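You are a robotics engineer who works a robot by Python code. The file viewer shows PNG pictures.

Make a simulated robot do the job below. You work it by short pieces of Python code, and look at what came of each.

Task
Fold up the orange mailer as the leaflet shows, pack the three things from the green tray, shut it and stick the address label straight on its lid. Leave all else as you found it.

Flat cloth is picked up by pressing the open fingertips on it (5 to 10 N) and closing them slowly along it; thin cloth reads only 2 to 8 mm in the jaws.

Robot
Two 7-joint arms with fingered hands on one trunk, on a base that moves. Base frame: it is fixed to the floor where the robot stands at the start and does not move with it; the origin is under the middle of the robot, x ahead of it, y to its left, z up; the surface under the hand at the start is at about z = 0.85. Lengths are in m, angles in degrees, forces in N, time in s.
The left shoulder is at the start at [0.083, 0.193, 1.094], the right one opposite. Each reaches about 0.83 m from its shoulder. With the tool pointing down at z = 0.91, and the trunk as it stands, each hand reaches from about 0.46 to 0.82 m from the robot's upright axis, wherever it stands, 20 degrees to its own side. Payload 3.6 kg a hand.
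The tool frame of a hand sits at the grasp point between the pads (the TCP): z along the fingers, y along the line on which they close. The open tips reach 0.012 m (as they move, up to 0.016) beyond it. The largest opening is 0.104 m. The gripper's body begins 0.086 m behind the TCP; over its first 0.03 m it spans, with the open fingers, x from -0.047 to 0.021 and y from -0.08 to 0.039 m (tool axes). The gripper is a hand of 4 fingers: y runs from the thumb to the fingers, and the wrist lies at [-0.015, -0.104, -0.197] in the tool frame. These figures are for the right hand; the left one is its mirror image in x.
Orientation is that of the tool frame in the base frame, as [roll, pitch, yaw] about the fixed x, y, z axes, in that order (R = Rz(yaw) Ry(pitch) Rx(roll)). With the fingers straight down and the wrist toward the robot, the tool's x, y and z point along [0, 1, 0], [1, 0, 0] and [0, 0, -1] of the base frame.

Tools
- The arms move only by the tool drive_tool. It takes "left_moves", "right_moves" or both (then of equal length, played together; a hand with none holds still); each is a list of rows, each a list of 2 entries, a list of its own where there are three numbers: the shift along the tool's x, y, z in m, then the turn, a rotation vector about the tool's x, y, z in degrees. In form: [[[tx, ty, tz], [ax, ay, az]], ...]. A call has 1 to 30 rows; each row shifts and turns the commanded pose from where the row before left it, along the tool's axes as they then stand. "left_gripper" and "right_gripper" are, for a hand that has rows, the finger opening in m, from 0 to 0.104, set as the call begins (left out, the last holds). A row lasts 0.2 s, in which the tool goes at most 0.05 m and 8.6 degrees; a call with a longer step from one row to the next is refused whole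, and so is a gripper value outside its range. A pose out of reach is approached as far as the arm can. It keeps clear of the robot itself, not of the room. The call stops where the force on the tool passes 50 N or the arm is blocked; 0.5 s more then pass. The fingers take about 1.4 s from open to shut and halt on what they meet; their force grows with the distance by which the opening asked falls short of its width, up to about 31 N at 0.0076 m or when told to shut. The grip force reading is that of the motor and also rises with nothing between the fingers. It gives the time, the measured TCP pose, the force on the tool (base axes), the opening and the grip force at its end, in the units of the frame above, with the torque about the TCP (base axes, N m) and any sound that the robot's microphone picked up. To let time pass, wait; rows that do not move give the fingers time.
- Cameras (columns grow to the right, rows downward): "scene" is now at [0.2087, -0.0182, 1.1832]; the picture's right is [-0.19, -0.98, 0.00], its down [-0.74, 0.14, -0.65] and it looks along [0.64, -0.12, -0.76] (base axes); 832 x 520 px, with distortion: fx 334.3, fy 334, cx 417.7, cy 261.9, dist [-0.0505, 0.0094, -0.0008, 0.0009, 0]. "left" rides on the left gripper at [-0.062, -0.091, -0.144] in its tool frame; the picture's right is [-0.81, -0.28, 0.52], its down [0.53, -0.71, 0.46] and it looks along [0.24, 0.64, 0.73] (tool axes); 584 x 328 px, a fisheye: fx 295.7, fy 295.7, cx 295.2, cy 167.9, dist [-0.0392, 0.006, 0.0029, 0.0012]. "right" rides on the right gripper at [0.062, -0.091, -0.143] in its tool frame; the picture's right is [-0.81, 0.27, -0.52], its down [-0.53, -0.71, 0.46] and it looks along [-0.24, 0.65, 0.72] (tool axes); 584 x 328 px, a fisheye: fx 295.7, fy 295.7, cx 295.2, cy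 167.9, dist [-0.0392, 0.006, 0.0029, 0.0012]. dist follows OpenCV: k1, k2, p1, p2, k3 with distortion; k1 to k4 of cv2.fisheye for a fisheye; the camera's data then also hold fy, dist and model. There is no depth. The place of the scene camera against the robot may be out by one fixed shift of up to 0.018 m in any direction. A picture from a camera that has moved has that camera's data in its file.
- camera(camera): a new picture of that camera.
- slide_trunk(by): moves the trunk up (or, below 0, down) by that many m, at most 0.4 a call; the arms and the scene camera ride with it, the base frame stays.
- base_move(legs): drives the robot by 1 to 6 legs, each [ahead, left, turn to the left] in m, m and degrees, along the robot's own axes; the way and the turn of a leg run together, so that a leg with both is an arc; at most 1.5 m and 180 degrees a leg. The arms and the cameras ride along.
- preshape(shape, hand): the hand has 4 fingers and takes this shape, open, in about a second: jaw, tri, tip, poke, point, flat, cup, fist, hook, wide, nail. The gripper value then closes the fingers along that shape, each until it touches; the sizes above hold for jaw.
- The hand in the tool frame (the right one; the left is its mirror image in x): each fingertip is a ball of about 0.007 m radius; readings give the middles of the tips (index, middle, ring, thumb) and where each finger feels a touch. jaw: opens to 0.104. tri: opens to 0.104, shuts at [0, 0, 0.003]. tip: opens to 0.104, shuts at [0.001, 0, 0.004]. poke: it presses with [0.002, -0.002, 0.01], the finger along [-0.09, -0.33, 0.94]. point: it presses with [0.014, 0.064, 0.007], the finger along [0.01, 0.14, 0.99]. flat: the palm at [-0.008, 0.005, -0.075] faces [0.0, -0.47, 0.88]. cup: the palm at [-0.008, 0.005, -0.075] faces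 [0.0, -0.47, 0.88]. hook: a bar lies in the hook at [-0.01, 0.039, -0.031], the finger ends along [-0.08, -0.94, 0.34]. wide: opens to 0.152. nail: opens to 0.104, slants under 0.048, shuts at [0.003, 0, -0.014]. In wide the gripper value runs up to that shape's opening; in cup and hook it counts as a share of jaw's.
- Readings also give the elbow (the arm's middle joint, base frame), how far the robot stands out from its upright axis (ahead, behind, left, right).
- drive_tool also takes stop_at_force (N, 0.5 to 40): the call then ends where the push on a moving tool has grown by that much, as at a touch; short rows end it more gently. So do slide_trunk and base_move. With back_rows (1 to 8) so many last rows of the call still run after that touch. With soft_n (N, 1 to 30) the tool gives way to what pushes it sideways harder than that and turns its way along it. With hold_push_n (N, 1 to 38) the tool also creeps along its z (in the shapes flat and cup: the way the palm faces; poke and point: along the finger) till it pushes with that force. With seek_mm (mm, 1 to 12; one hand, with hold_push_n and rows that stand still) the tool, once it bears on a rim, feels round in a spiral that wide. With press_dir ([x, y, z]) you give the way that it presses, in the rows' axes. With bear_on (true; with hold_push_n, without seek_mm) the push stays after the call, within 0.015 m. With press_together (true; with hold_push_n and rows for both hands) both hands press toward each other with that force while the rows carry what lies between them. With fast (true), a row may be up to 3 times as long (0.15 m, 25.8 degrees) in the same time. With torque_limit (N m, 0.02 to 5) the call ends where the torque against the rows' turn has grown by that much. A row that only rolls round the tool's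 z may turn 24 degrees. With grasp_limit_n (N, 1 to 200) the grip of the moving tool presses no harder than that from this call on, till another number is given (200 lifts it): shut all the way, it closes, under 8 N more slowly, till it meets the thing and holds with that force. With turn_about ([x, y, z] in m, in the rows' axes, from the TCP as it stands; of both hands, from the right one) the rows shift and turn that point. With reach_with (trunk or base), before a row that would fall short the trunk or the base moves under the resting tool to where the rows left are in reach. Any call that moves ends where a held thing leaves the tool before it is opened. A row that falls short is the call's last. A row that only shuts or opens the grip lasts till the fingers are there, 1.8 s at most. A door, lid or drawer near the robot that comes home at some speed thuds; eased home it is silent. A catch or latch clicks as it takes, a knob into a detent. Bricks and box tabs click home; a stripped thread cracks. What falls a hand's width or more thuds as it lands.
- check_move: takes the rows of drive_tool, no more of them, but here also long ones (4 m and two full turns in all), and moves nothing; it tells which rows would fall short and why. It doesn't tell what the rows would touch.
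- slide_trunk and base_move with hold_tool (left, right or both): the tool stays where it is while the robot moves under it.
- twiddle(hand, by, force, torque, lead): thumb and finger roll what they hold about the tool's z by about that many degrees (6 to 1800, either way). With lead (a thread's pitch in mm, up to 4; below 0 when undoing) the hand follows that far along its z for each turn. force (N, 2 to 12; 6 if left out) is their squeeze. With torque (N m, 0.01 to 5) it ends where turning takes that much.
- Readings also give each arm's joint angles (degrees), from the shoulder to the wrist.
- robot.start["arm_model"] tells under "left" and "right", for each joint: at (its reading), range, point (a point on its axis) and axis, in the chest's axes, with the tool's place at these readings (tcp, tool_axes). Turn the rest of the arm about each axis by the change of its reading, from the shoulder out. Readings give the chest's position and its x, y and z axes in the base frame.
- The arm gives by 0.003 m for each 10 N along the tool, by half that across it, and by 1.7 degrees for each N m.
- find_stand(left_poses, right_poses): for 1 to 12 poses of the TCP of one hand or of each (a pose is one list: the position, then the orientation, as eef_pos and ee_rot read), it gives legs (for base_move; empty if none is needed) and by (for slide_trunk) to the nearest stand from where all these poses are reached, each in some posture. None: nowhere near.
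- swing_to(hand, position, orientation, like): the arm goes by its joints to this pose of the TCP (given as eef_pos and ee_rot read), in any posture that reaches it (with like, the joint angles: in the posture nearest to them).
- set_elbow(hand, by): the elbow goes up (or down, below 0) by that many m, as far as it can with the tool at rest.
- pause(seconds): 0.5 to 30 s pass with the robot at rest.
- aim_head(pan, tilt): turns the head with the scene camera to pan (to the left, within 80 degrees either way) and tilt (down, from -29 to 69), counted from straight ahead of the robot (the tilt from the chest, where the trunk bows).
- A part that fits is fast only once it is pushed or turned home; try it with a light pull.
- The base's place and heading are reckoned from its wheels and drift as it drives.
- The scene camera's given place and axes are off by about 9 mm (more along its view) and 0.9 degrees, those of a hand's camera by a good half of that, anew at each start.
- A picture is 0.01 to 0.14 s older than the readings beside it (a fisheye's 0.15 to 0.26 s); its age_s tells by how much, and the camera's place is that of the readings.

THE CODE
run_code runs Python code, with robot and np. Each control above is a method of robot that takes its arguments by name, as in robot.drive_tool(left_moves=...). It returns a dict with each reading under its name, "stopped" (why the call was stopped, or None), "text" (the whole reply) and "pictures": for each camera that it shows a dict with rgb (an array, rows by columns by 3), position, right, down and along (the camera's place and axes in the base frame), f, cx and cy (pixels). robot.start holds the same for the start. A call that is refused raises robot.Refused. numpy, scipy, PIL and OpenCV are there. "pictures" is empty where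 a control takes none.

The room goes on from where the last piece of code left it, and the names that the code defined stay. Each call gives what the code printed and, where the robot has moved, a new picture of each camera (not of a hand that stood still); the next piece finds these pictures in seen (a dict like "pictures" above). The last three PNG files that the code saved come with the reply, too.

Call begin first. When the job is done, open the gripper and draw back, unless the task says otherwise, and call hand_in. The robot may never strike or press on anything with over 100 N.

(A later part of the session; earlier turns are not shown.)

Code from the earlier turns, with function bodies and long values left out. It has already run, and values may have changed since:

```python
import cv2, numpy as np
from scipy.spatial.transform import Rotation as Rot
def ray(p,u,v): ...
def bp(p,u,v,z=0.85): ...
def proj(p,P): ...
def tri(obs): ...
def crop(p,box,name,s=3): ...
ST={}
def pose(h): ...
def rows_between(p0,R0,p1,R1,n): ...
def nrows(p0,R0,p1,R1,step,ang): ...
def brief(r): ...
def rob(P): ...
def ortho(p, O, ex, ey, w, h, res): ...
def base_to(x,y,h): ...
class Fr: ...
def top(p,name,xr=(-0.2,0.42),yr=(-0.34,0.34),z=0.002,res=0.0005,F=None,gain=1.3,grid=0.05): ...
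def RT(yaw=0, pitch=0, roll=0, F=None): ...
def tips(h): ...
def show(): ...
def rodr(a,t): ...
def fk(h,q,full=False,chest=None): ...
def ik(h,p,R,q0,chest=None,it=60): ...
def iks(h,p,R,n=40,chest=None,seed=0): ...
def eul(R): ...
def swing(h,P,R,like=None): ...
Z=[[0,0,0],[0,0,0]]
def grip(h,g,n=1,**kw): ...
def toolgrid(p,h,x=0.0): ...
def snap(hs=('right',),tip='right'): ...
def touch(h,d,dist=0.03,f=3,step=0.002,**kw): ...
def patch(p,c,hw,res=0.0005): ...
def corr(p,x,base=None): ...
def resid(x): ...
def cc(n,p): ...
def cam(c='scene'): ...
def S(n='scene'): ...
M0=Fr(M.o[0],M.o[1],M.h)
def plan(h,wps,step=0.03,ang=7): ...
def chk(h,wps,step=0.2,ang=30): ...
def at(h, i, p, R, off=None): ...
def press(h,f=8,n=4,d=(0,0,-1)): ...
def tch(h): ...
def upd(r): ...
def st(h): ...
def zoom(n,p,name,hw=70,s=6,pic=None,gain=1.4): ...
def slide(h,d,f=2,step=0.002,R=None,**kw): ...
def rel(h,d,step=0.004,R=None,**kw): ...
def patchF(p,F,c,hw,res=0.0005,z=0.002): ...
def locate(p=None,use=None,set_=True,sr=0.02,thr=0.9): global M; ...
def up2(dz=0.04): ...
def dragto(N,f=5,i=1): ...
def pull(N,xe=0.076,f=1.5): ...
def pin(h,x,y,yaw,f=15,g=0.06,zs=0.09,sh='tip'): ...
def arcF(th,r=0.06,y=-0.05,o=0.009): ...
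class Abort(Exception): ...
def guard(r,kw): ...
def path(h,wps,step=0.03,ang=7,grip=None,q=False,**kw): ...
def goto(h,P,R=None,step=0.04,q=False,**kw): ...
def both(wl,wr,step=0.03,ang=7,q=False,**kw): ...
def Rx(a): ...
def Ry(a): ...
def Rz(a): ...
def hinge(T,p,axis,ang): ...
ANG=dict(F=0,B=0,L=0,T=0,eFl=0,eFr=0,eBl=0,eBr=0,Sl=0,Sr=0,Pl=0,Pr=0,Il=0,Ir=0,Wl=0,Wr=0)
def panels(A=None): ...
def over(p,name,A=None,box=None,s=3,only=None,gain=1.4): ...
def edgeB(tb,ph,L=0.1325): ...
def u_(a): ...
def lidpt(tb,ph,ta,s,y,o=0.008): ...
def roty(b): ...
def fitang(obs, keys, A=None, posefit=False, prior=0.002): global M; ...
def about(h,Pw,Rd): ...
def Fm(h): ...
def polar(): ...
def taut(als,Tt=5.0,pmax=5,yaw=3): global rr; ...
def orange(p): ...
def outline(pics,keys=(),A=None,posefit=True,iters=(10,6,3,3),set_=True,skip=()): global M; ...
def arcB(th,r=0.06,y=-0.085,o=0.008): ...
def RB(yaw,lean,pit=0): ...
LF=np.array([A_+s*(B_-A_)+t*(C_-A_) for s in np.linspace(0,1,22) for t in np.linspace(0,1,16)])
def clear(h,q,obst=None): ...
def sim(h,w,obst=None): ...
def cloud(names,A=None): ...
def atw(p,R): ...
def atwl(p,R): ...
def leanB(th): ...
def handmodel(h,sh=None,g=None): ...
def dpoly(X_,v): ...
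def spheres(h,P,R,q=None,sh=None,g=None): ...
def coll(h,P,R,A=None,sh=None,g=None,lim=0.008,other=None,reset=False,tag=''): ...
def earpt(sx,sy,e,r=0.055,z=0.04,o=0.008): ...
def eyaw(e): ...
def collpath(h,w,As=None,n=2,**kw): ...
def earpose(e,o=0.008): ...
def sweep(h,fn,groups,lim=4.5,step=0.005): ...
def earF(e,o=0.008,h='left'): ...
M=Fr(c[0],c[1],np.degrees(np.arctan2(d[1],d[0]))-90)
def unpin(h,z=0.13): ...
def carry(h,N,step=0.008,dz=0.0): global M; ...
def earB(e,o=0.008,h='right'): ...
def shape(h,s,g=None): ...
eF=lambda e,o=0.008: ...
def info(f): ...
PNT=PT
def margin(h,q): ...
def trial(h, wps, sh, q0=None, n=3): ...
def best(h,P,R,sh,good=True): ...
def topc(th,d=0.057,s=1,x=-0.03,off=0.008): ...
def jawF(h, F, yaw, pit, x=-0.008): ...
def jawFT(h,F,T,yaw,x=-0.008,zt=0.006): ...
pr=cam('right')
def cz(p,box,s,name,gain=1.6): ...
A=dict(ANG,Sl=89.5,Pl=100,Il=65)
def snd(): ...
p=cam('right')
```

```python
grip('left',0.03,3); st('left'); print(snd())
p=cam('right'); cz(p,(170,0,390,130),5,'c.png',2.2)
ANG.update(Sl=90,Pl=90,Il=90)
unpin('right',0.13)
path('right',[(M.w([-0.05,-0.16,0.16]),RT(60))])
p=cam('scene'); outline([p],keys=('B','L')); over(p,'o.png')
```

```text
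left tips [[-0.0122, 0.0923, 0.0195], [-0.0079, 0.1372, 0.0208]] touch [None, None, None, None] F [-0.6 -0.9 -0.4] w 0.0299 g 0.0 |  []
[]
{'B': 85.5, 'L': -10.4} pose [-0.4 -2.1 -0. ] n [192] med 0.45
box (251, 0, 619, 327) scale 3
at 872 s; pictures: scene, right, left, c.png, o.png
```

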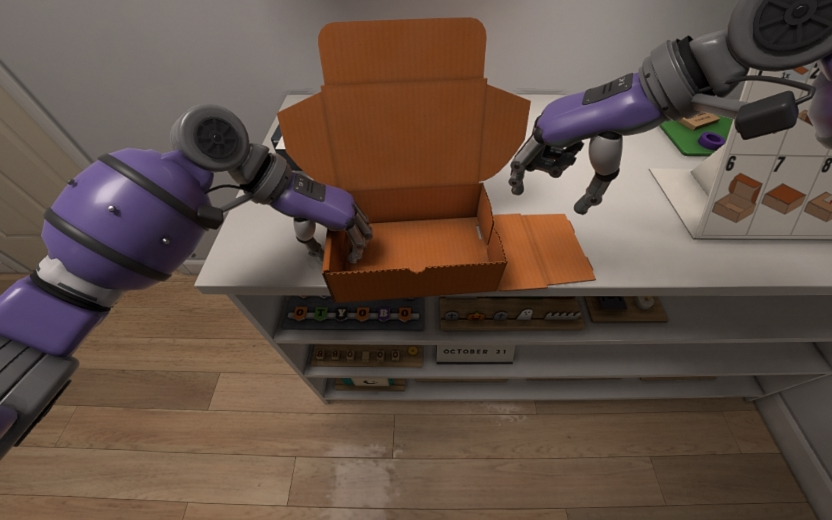

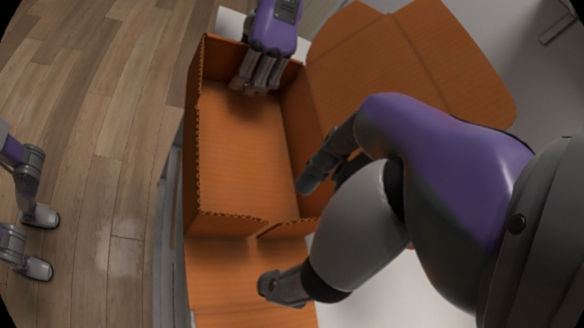

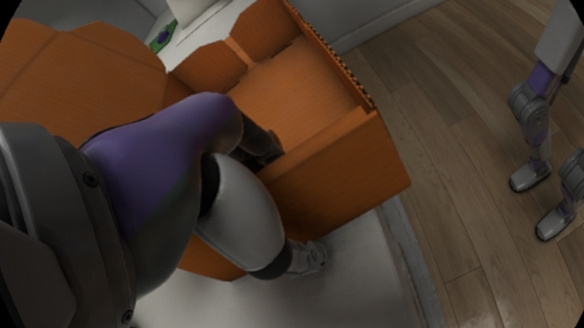

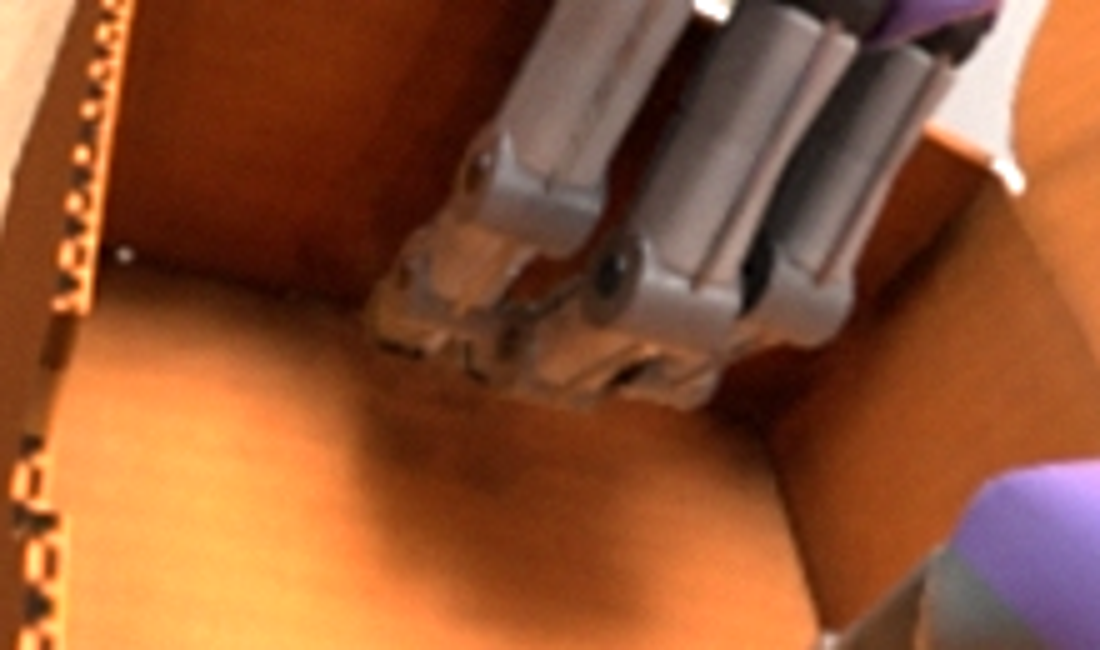

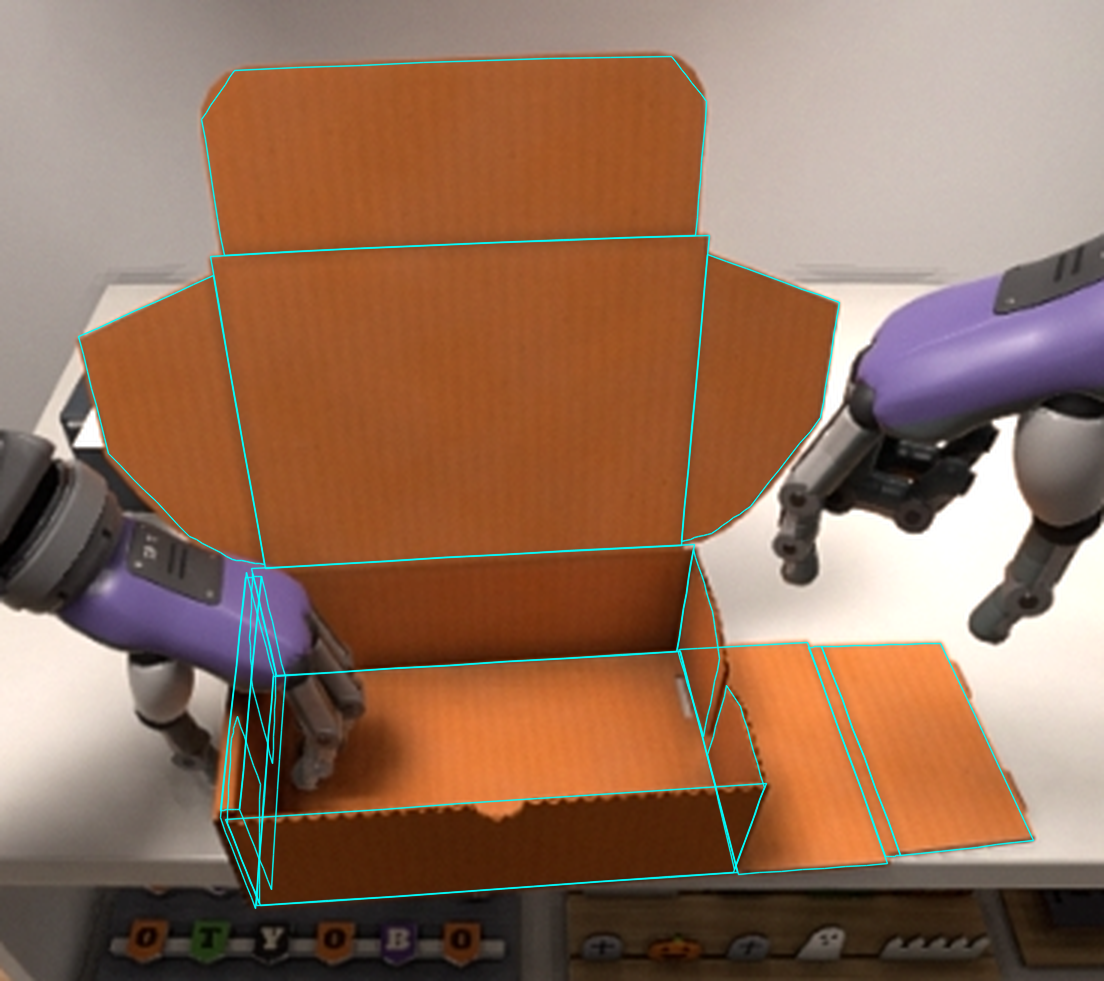

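```python
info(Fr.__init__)
piv=M.w([0.008,0.1155+0.015,0]); h2=M.h-9
o2=piv[:2]-Rot.from_euler('z',h2,degrees=True).apply([0,0.1155,0])[:2]
N=Fr(o2[0],o2[1],h2)
rx=ST['robot x, y, heading']; print('robot in N',N.l(np.array([rx[0],rx[1],0.85])),rx[2]-h2)
for q_ in [(-0.071,-0.276,0),(0,0,0),(-0.0765,-0.119,0),(-0.0765,0.119,0)]:
    a=M0.l(N.w(q_)); print(q_, 'inside edge by',round(a[0]-(-0.165+0.042*a[1]),4), a)
path('left',[(M.w([-0.008,0.1155,0.028]),RT(-89,0))],step=0.004)
grip('left',0.0,4); st('left')
carry('left',N,step=0.005); st('left')
M=N
grip('left',0.035,3); st('left')
p=cam('scene'); outline([p]); over(p,'o.png'); print(M.o,M.h)
```

```text
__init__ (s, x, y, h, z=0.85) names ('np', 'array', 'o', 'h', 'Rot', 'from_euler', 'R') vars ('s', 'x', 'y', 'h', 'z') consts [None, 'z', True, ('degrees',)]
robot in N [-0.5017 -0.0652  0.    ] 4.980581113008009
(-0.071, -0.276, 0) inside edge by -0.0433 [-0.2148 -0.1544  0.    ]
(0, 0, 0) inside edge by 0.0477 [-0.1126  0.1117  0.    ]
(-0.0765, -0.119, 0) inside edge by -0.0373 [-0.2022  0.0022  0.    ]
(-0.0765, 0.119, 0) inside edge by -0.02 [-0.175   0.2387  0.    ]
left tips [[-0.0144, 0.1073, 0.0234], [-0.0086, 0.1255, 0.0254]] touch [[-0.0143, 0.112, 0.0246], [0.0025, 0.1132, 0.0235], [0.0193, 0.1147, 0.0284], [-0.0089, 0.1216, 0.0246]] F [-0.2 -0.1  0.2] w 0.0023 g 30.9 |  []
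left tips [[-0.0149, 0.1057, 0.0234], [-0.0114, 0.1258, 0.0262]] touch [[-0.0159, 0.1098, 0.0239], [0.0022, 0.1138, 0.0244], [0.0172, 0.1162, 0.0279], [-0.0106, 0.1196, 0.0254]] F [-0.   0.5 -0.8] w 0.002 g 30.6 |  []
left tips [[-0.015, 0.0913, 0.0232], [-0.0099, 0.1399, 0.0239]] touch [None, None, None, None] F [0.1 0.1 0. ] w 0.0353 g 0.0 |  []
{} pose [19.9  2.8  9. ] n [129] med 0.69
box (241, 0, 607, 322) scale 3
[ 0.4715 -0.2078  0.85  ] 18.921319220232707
at 878 s; pictures: scene, left, o.png
```

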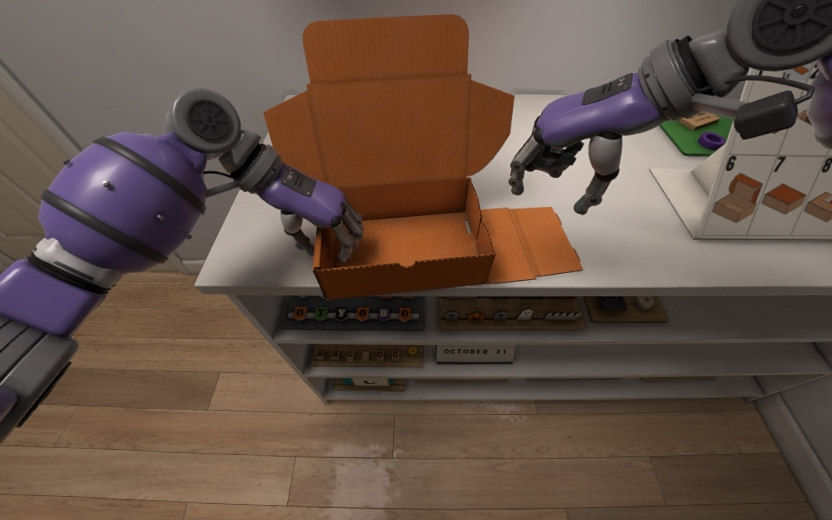

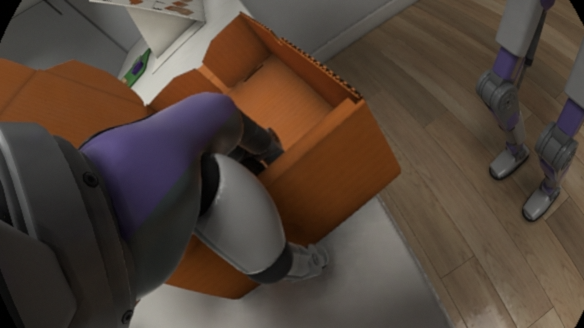

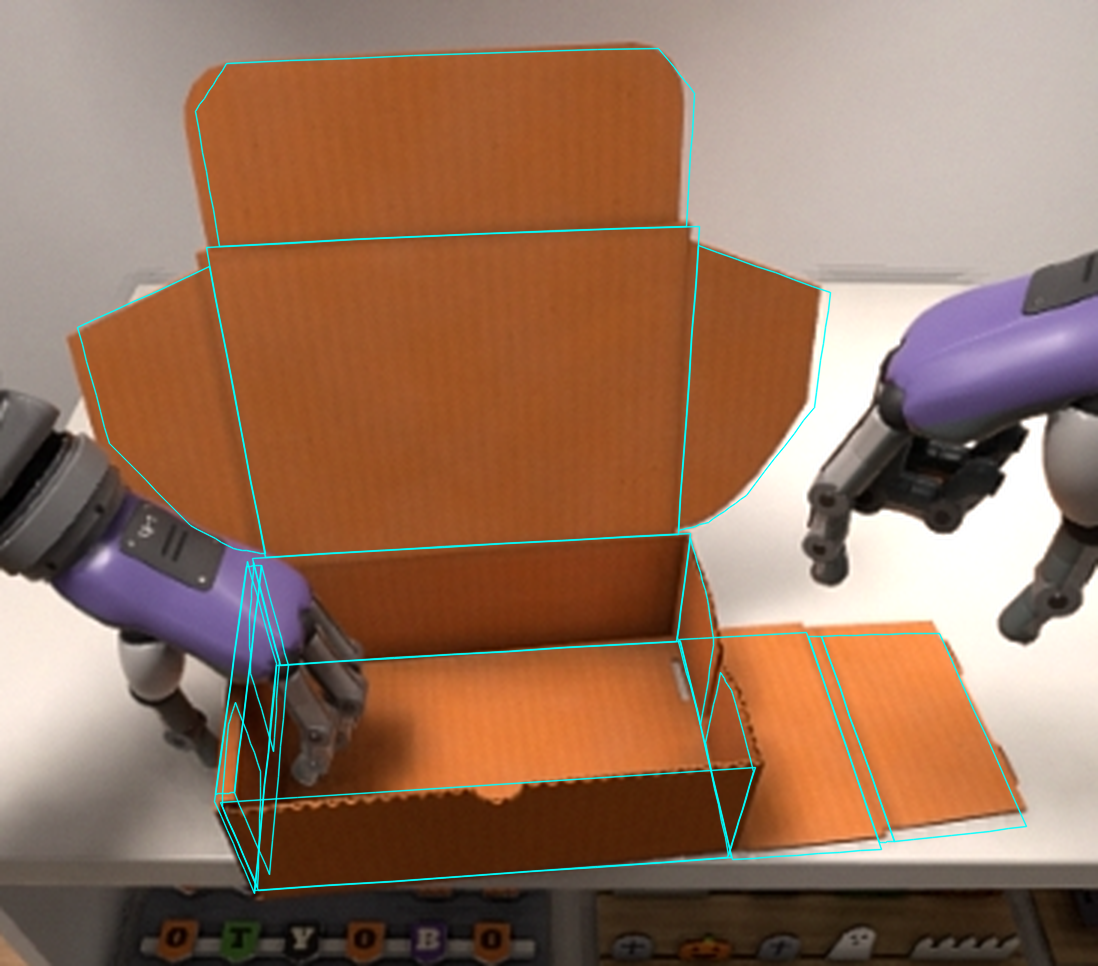

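```python
outline([p]); outline([p,S('left')]); print(M.o,M.h); over(p,'o.png')
for q_ in [(-0.071,-0.276,0),(0,0,0),(-0.0765,-0.119,0),(-0.0765,0.119,0)]:
    a=M0.l(M.w(q_)); print(q_, 'inside edge by',round(a[0]-(-0.165+0.042*a[1]),4), a)
st('left')
```

```text
{} pose [ 0.2 -0.3  1.8] n [224] med 0.39
{} pose [-0.8  1.2 -0.1] n [223, 135] med 0.69
[ 0.4706 -0.2071  0.85  ] 20.639656314575266
box (237, 0, 606, 324) scale 3
(-0.071, -0.276, 0) inside edge by 0.028 [-0.144  -0.1673  0.    ]
(0, 0, 0) inside edge by 0.0671 [-0.0931  0.1131  0.    ]
(-0.0765, -0.119, 0) inside edge by 0.0046 [-0.1609 -0.0111  0.    ]
(-0.0765, 0.119, 0) inside edge by -0.0225 [-0.178   0.2263  0.    ]
left tips [[-0.0173, 0.0925, 0.0232], [-0.0032, 0.1393, 0.0239]] touch [None, None, None, None] F [0.1 0.1 0. ] w 0.0353 g 0.0 |  []
at 878 s; pictures: o.png
```

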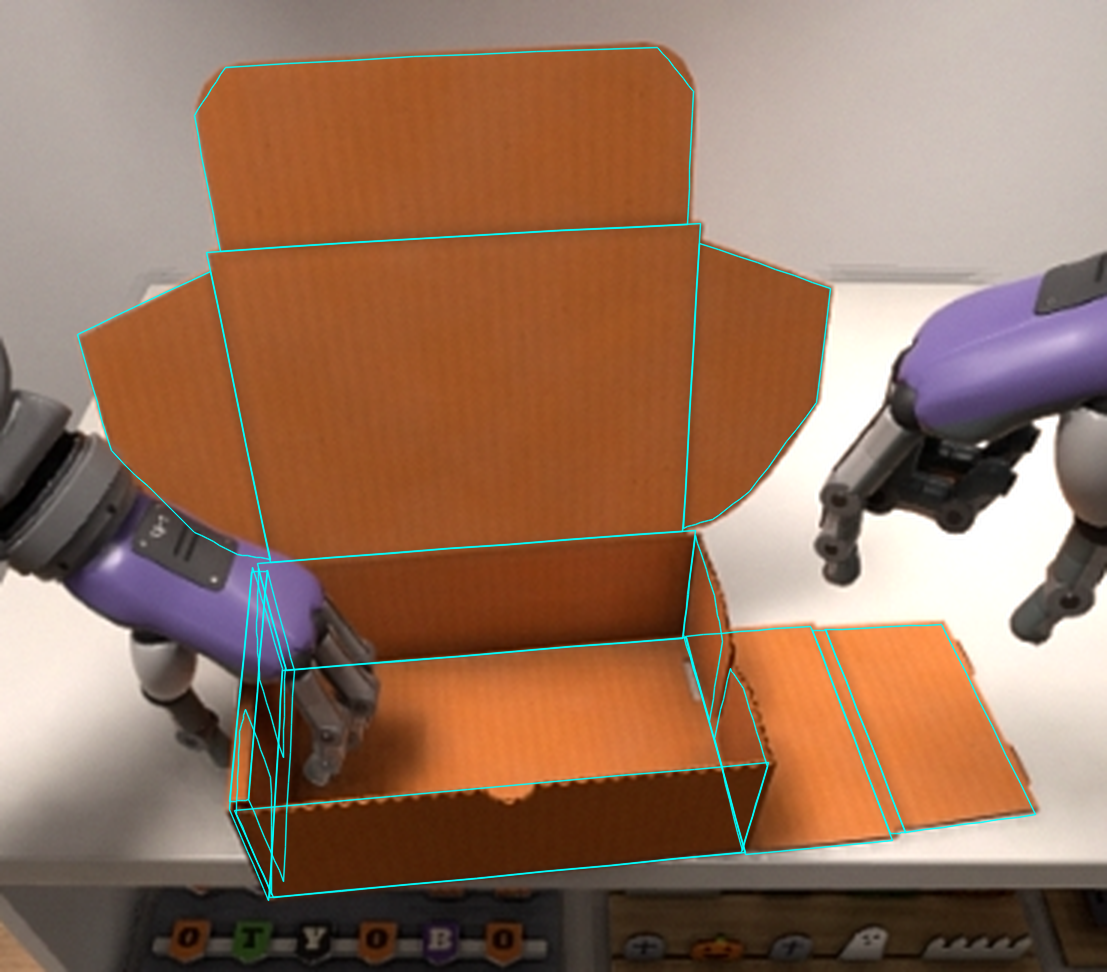

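```python
p0,R0=pose('left')
piv=M.w([0,0.1155,0]); h2=M.h-10.5
o2=piv[:2]-Rot.from_euler('z',h2,degrees=True).apply([0,0.1155,0])[:2]
N=Fr(o2[0],o2[1],h2)
coll('left',p0,Rot.from_euler('z',-10.5,degrees=True)*R0,reset=True)
grip('left',0.0,4); st('left')
carry('left',N,step=0.005); st('left')
p=cam('scene')
Mold=M; M=N
over(p,'o.png')
```

```text
ikerr 0.000 lim j6 22 | 
left tips [[-0.0158, 0.1069, 0.0237], [-0.0064, 0.125, 0.0255]] touch [[-0.0166, 0.1122, 0.0245], [0.0018, 0.1116, 0.0244], [0.0186, 0.1123, 0.0284], [-0.0075, 0.1214, 0.0257]] F [0.1 0.2 0.1] w 0.0045 g 30.7 |  []
left tips [[-0.0125, 0.1085, 0.026], [-0.0065, 0.1272, 0.027]] touch [[-0.0126, 0.1127, 0.0263], [0.0025, 0.1143, 0.0265], [0.0185, 0.1165, 0.0296], [-0.0057, 0.1233, 0.0271]] F [ 0.2  0.4 -0.2] w 0.0045 g 31.6 |  []
box (254, 0, 612, 337) scale 3
at 882 s; pictures: scene, left, o.png
```

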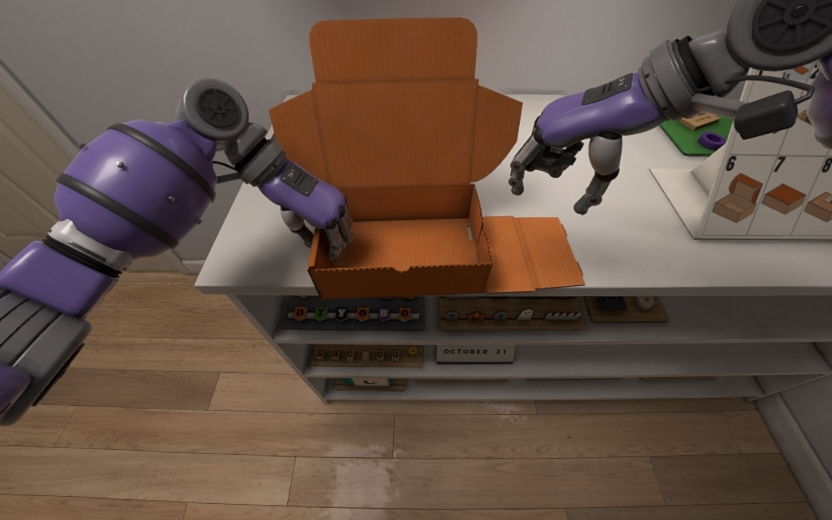

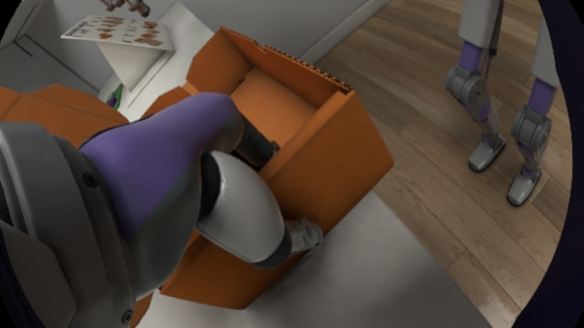

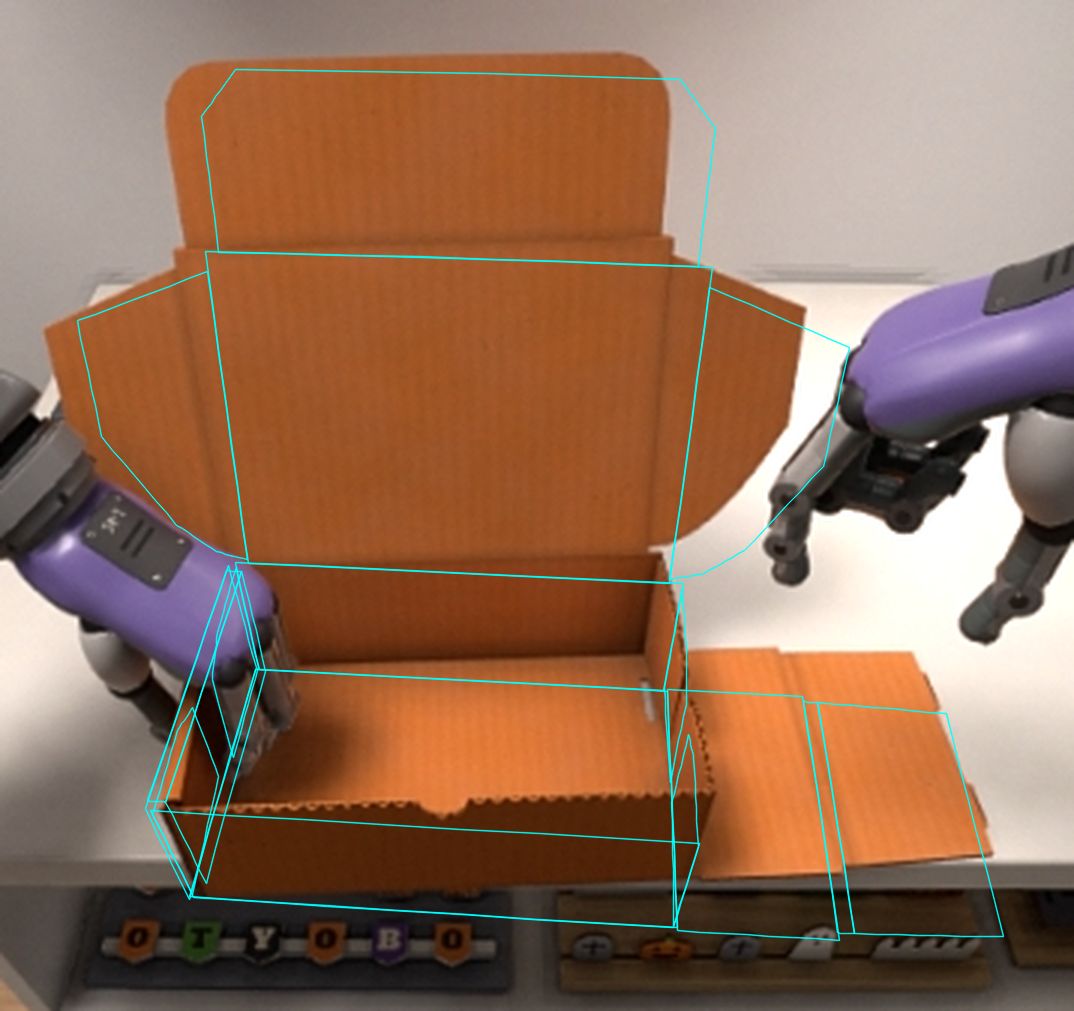

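```python
def refit(ps,h=None,o=None,keys=()):
    global M
    if h is not None or o is not None:
        oo=M.o if o is None else o
        M=Fr(oo[0],oo[1],M.h if h is None else h)
    for k in range(3): outline(ps,keys=keys if k else ())
    print(M.o,round(M.h,2))
def aboutM(pM,dh):
    piv=M.w(pM); h2=M.h+dh
    o2=piv[:2]-Rot.from_euler('z',h2,degrees=True).apply(pM)[:2]
    return Fr(o2[0],o2[1],h2)
M=aboutM([0,0.1155,0],6.5); refit([p])
def edge():
    for q_ in [(-0.071,-0.276,0),(0,0,0),(-0.0765,-0.119,0),(-0.0765,0.119,0)]:
        a=M0.l(M.w(q_)); print(q_, 'inside edge by',round(a[0]-(-0.165+0.042*a[1]),4), a)
edge()
shape('right','point')
w=[PNT('right',(-0.045,-0.05,0.13),80,0,8),PNT('right',(-0.05,-0.05,0.014),80,0,12),PNT('right',(-0.068,-0.05,0.014),80,0,12)]
collpath('right',w,other=pose('left'))
```

```text
{} pose [ 1.9  0.9 -0.2] n [199] med 0.63
{} pose [ 0.  0. -0.] n [199] med 0.63
{} pose [ 0.  0. -0.] n [199] med 0.63
[ 0.4645 -0.2083  0.85  ] 16.42
(-0.071, -0.276, 0) inside edge by 0.0011 [-0.1707 -0.1622  0.    ]
(0, 0, 0) inside edge by 0.0609 [-0.0993  0.1137  0.    ]
(-0.0765, -0.119, 0) inside edge by -0.0108 [-0.176  -0.0052  0.    ]
(-0.0765, 0.119, 0) inside edge by -0.0204 [-0.1757  0.2328  0.    ]
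0:0.5 ikerr 0.000 lim j4 40 | 
0:1.0 ikerr 0.000 lim j6 44 | 
1:0.5 ikerr 0.000 lim j6 47 | 
1:1.0 ikerr 0.000 lim j6 50 | base:index2 6 ; eFr:thumb -11,thumb2 4,middle -5,ring -6 ; table:index2 8
2:0.5 ikerr 0.000 lim j6 51 | base:index2 6 ; F:thumb 3,thumb2 3 ; eFr:thumb -11,thumb2 4,middle -5,ring -6 ; table:index2 8
2:1.0 ikerr 0.000 lim j4 51 | base:index2 6 ; F:index 6,index2 3,thumb -6,thumb2 -6 ; eFr:thumb -11,thumb2 4,middle -6,ring -6 ; table:index2 8
at 884 s; pictures: scene, right
```

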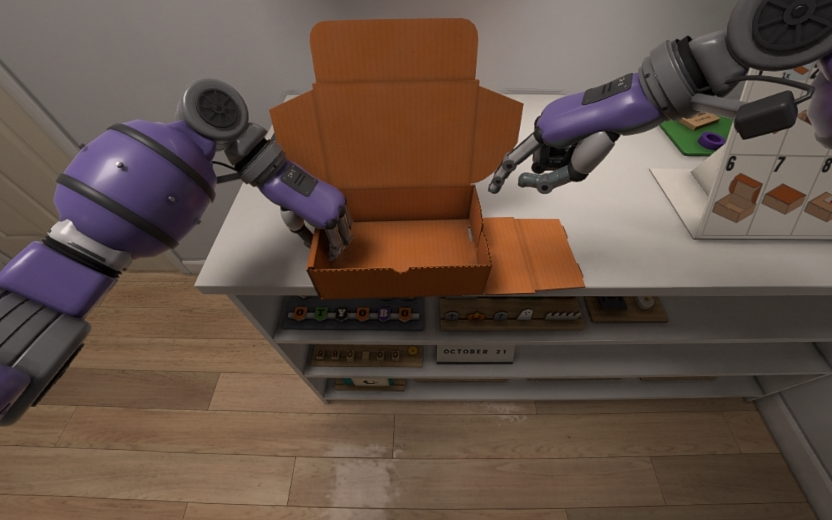

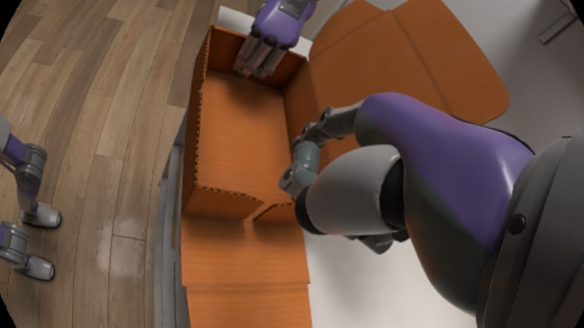

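```python
r=upd(robot.pause(seconds=8))
p=cam('scene'); M=aboutM([0,0.1155,0],-3); refit([p]); edge(); over(p,'o.png'); st('left')
```

```text
{} pose [-0.4 -0.1 -0.2] n [187] med 0.56
{} pose [-0. -0.  0.] n [187] med 0.56
{} pose [ 0.  0. -0.] n [187] med 0.56
[ 0.4583 -0.21    0.85  ] 13.23
(-0.071, -0.276, 0) inside edge by -0.0207 [-0.1924 -0.1578  0.    ]
(0, 0, 0) inside edge by 0.0545 [-0.1057  0.1137  0.    ]
(-0.0765, -0.119, 0) inside edge by -0.0239 [-0.1889 -0.0007  0.    ]
(-0.0765, 0.119, 0) inside edge by -0.0203 [-0.1753  0.2369  0.    ]
box (248, 0, 610, 326) scale 3
left tips [[-0.0157, 0.1086, 0.0256], [-0.0061, 0.1277, 0.0266]] touch [[-0.0163, 0.1132, 0.0259], [0.0014, 0.1138, 0.0256], [0.0168, 0.1127, 0.0294], [-0.0058, 0.1219, 0.0274]] F [0.2 0.  0. ] w 0.0043 g 31.3 |  []
at 892 s; pictures: scene, o.png
```

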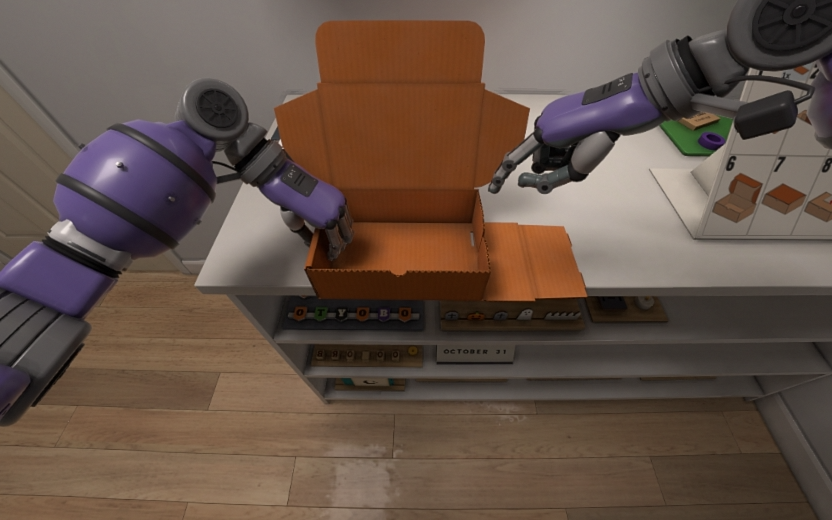

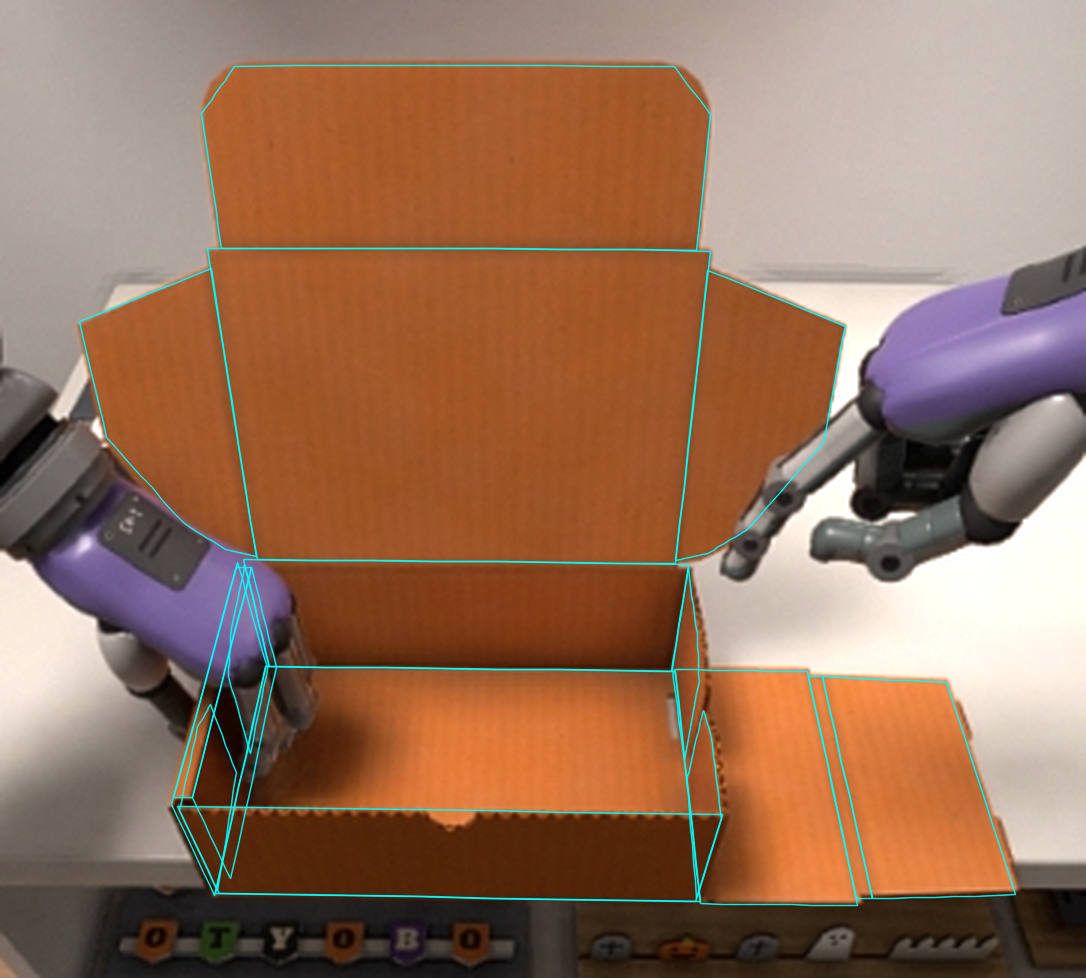

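```python
N=aboutM([0,0.1155,0],-4); N=Fr(*N.w([-0.003,0,0])[:2],N.h)
carry('left',N,step=0.004)
r=upd(robot.pause(seconds=8))
p=cam('scene'); M=aboutM([0,0.1155,0],-2.5); refit([p]); edge()
grip('left',0.04,3); st('left')
p=cam('scene'); refit([p]); edge(); over(p,'o.png')
rx=ST['robot x, y, heading']; print('robot in M',M.l(np.array([rx[0],rx[1],0.85])),rx[2]-M.h)
```

```text
{} pose [-1.6 -0.8 -0. ] n [172] med 0.62
{} pose [-0. -0.  0.] n [173] med 0.64
{} pose [ 0.  0. -0.] n [172] med 0.62
[ 0.4409 -0.2137  0.85  ] 6.69
(-0.071, -0.276, 0) inside edge by -0.0694 [-0.2405 -0.1447  0.    ]
(0, 0, 0) inside edge by 0.0367 [-0.1235  0.1151  0.    ]
(-0.0765, -0.119, 0) inside edge by -0.0546 [-0.2191  0.0109  0.    ]
(-0.0765, 0.119, 0) inside edge by -0.0239 [-0.1786  0.2454  0.    ]
left tips [[-0.0175, 0.0902, 0.0233], [-0.0016, 0.142, 0.0232]] touch [None, None, None, None] F [0.1 0.  0.2] w 0.0412 g 0.0 |  []
{} pose [-0.1  0.2  0. ] n [173] med 0.63
{} pose [-0. -0.  0.] n [173] med 0.62
{} pose [-0. -0.  0.] n [173] med 0.62
[ 0.4408 -0.2135  0.85  ] 6.69
(-0.071, -0.276, 0) inside edge by -0.0694 [-0.2405 -0.1445  0.    ]
(0, 0, 0) inside edge by 0.0366 [-0.1235  0.1154  0.    ]
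(-0.0765, -0.119, 0) inside edge by -0.0546 [-0.2192  0.0111  0.    ]
(-0.0765, 0.119, 0) inside edge by -0.0239 [-0.1786  0.2457  0.    ]
box (258, 0, 612, 352) scale 3
robot in M [-0.4858 -0.0951  0.    ] 8.208084334225019
at 903 s; pictures: scene, left, o.png
```

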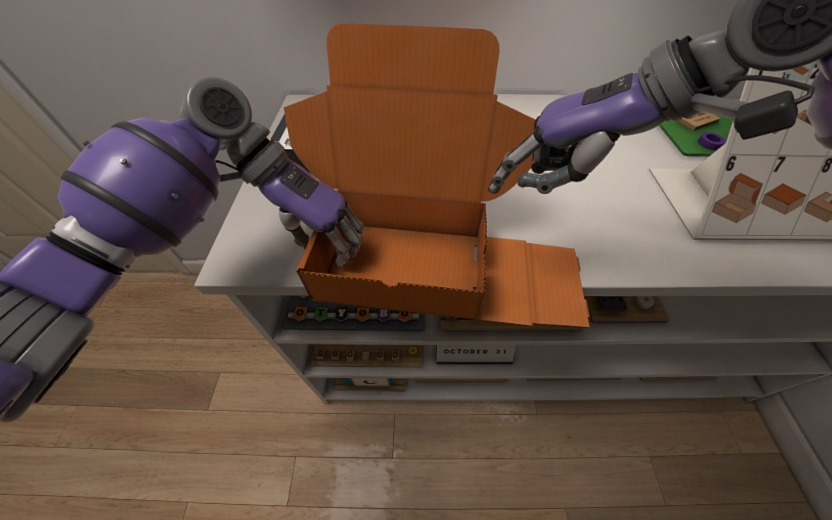

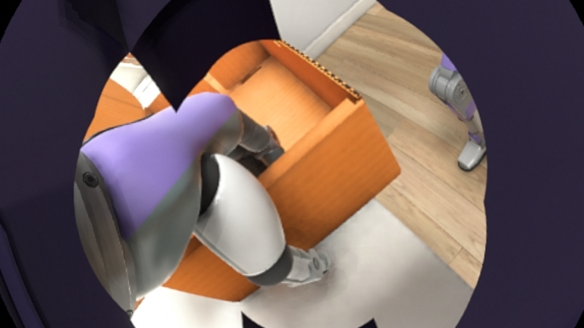

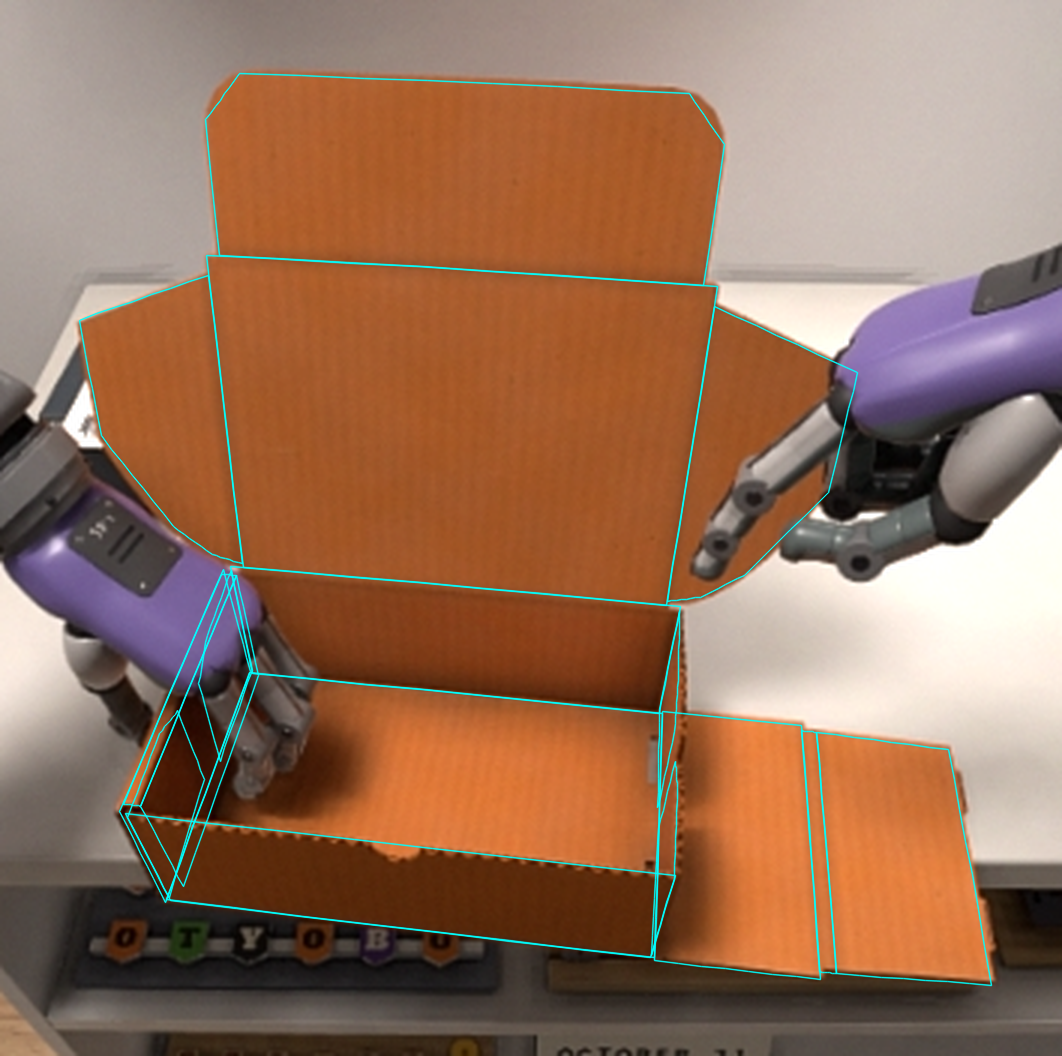

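```python
path('left',[(M.w([-0.008,0.1155,0.03]),RT(-90))],step=0.004,ang=3); st('left')
grip('left',0.0,3)
rel('left',(0.02,0,0),step=0.005)
grip('left',0.04,2); st('left')
path('left',[(M.w([0.012,0.1155,0.11]),RT(-88)),(M.w([-0.02,0.12,0.14]),RT(-65))],step=0.02)
p=cam('scene'); refit([p],o=M.w([0.02,0,0])); edge(); over(p,'o.png')
show()
rx=ST['robot x, y, heading']; print('robot in M',M.l(np.array([rx[0],rx[1],0.85])),rx[2]-M.h)
```

```text
left tips [[-0.0122, 0.0897, 0.0289], [-0.0057, 0.1435, 0.0288]] touch [None, None, None, None] F [0.6 0.6 0.7] w 0.0412 g 0.0 |  []
left tips [[0.0065, 0.0888, 0.0259], [0.0126, 0.1444, 0.027]] touch [None, None, None, None] F [-0.1 -0.   0. ] w 0.0391 g 0.2 |  []
{} pose [5.8 2.7 3.5] n [204] med 0.44
{} pose [-0.  0.  0.] n [205] med 0.45
{} pose [-0. -0.  0.] n [205] med 0.45
[ 0.4661 -0.2078  0.85  ] 10.16
(-0.071, -0.276, 0) inside edge by -0.0273 [-0.1987 -0.1528  0.    ]
(0, 0, 0) inside edge by 0.0626 [-0.0976  0.1136  0.    ]
(-0.0765, -0.119, 0) inside edge by -0.022 [-0.1868  0.0038  0.    ]
(-0.0765, 0.119, 0) inside edge by -0.0056 [-0.1605  0.2404  0.    ]
box (256, 0, 608, 327) scale 3
left jaw M [-0.0389  0.1178  0.1408] z [ 0.    0.01 -1.  ] y [ 0.37 -0.93 -0.01] q [72.5, 41.7, -30.9, 104.8, -97.8, 89.0, 151.5] elb [-0.29  0.34  0.2 ]
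right point M [-0.0252 -0.1829  0.1591] z [ 0.01 -0.   -1.  ] y [ 0.36  0.93 -0.  ] q [100.4, 60.2, -69.9, 110.8, 95.8, -63.6, -17.4] elb [-0.24 -0.49  0.31]
robot in M [-0.5166 -0.0668  0.    ] 4.744859231040511
at 912 s; pictures: scene, left, o.png
```

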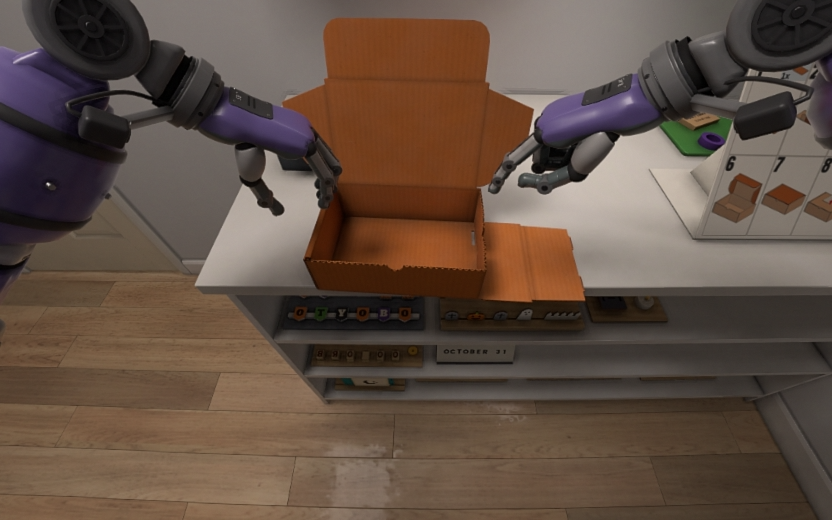

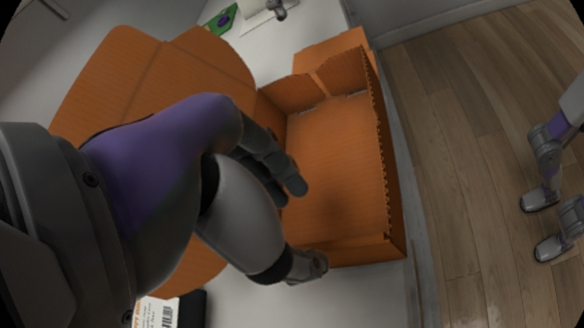

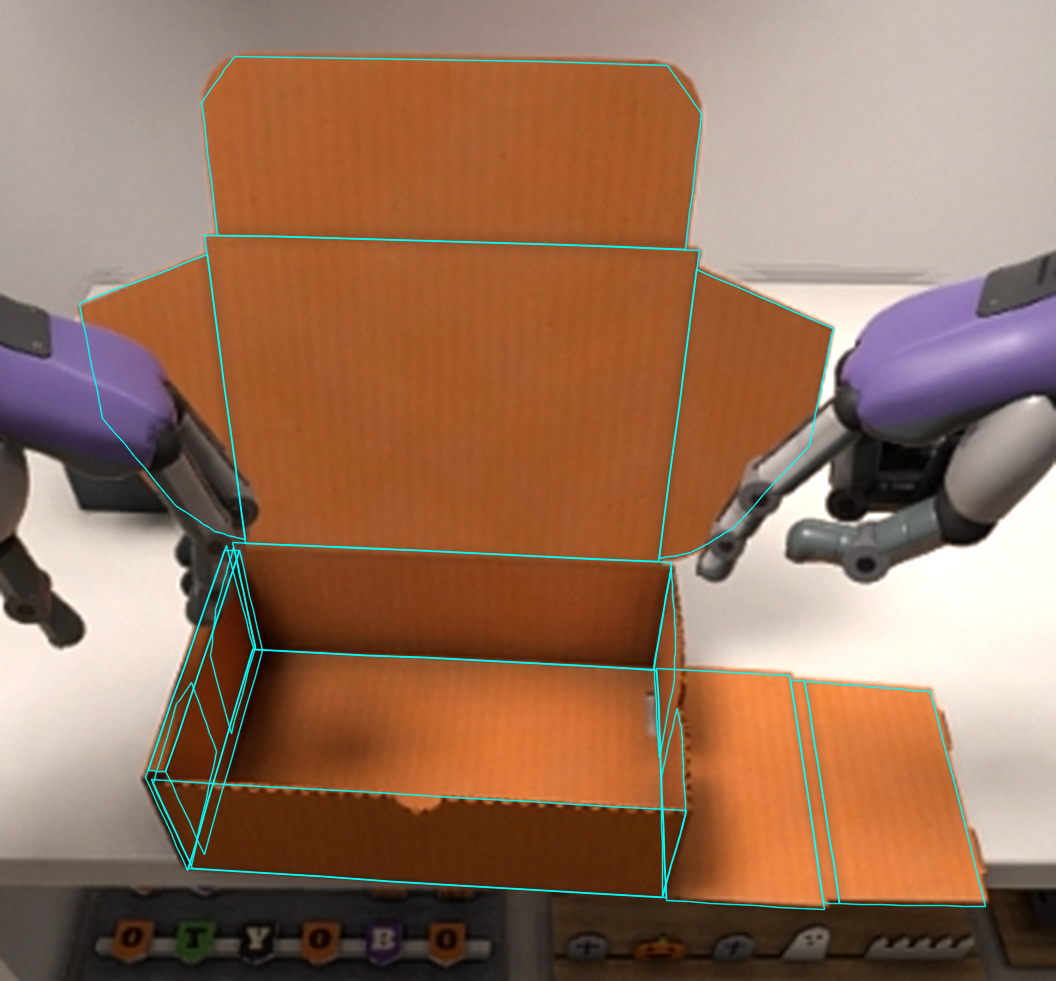

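```python
for u,v in [(256+1020/3,863/3),(256+60/3,860/3)]: print(M.l(bp(p,u,v,0.85)))
both([(M.w([-0.10,0.26,0.22]),RT(-60))],[(M.w([-0.10,-0.28,0.22]),RT(60))])
r=upd(robot.base_move(legs=[[-0.25,0,0]])); brief(r)
dv=Rot.from_euler('z',ST['robot x, y, heading'][2],degrees=True).apply([-0.25,0,0])
P,R=PNT('right',(-0.16,-0.33,0.18),50,35)
swing('right',P+dv,R,like=[10,70,-11,100,-30,45,70])
swing('left',M.w([-0.10,0.22,0.2])+dv,RT(-60),like=[80,70,-65,110,100,-55,-30])
show()
print([clear('right',np.array(ST['right_joint angles']),LF-dv*(-1))])
```

```text
[-0.0445 -0.3007  0.    ]
[-0.0771  0.1851  0.    ]
t915
 l p[0.0743, -0.0299, 1.0721] r[-179.9, 0.4, 39.7] F[0.4, -0.1, -0.3] w0.0391 g0.0
 r p[0.1691, -0.5645, 1.071] r[-179.9, -0.3, 159.9] F[-0.2, -0.8, -0.6] w0.0000 g0.0
t920
 l p[0.0746, -0.0317, 1.0718] r[179.9, 0.3, 39.7] F[-0.8, -0.5, 0.6] w0.0391 g0.1
 r p[0.1119, -0.6769, 0.9937] r[144.9, 0.1, 150.0] F[0.8, -0.9, 1.1] w0.0000 g0.1
t924
 l p[0.087, -0.0733, 1.0497] r[179.9, 0.0, 40.4] F[-0.3, 0.9, 0.8] w0.0389 g0.0
 r p[0.1124, -0.676, 0.9946] r[144.9, 0.1, 150.1] F[0.6, 0.7, 0.3] w0.0000 g0.1
left jaw M [-0.3495  0.1992  0.1997] z [ 0. -0. -1.] y [ 0.5  -0.86  0.  ] q [94.2, 75.1, -55.0, 112.0, 107.9, -72.4, -29.3] elb [-0.64  0.42  0.32]
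right point M [-0.4307 -0.3985  0.1446] z [ 0.37  0.44 -0.82] y [0.53 0.63 0.58] q [-25.8, 43.7, 57.4, 122.4, -52.6, 60.7, 114.0] elb [-0.83 -0.52  0.2 ]
[np.float64(0.31181073129473114)]
at 924 s; pictures: scene, right, left
```

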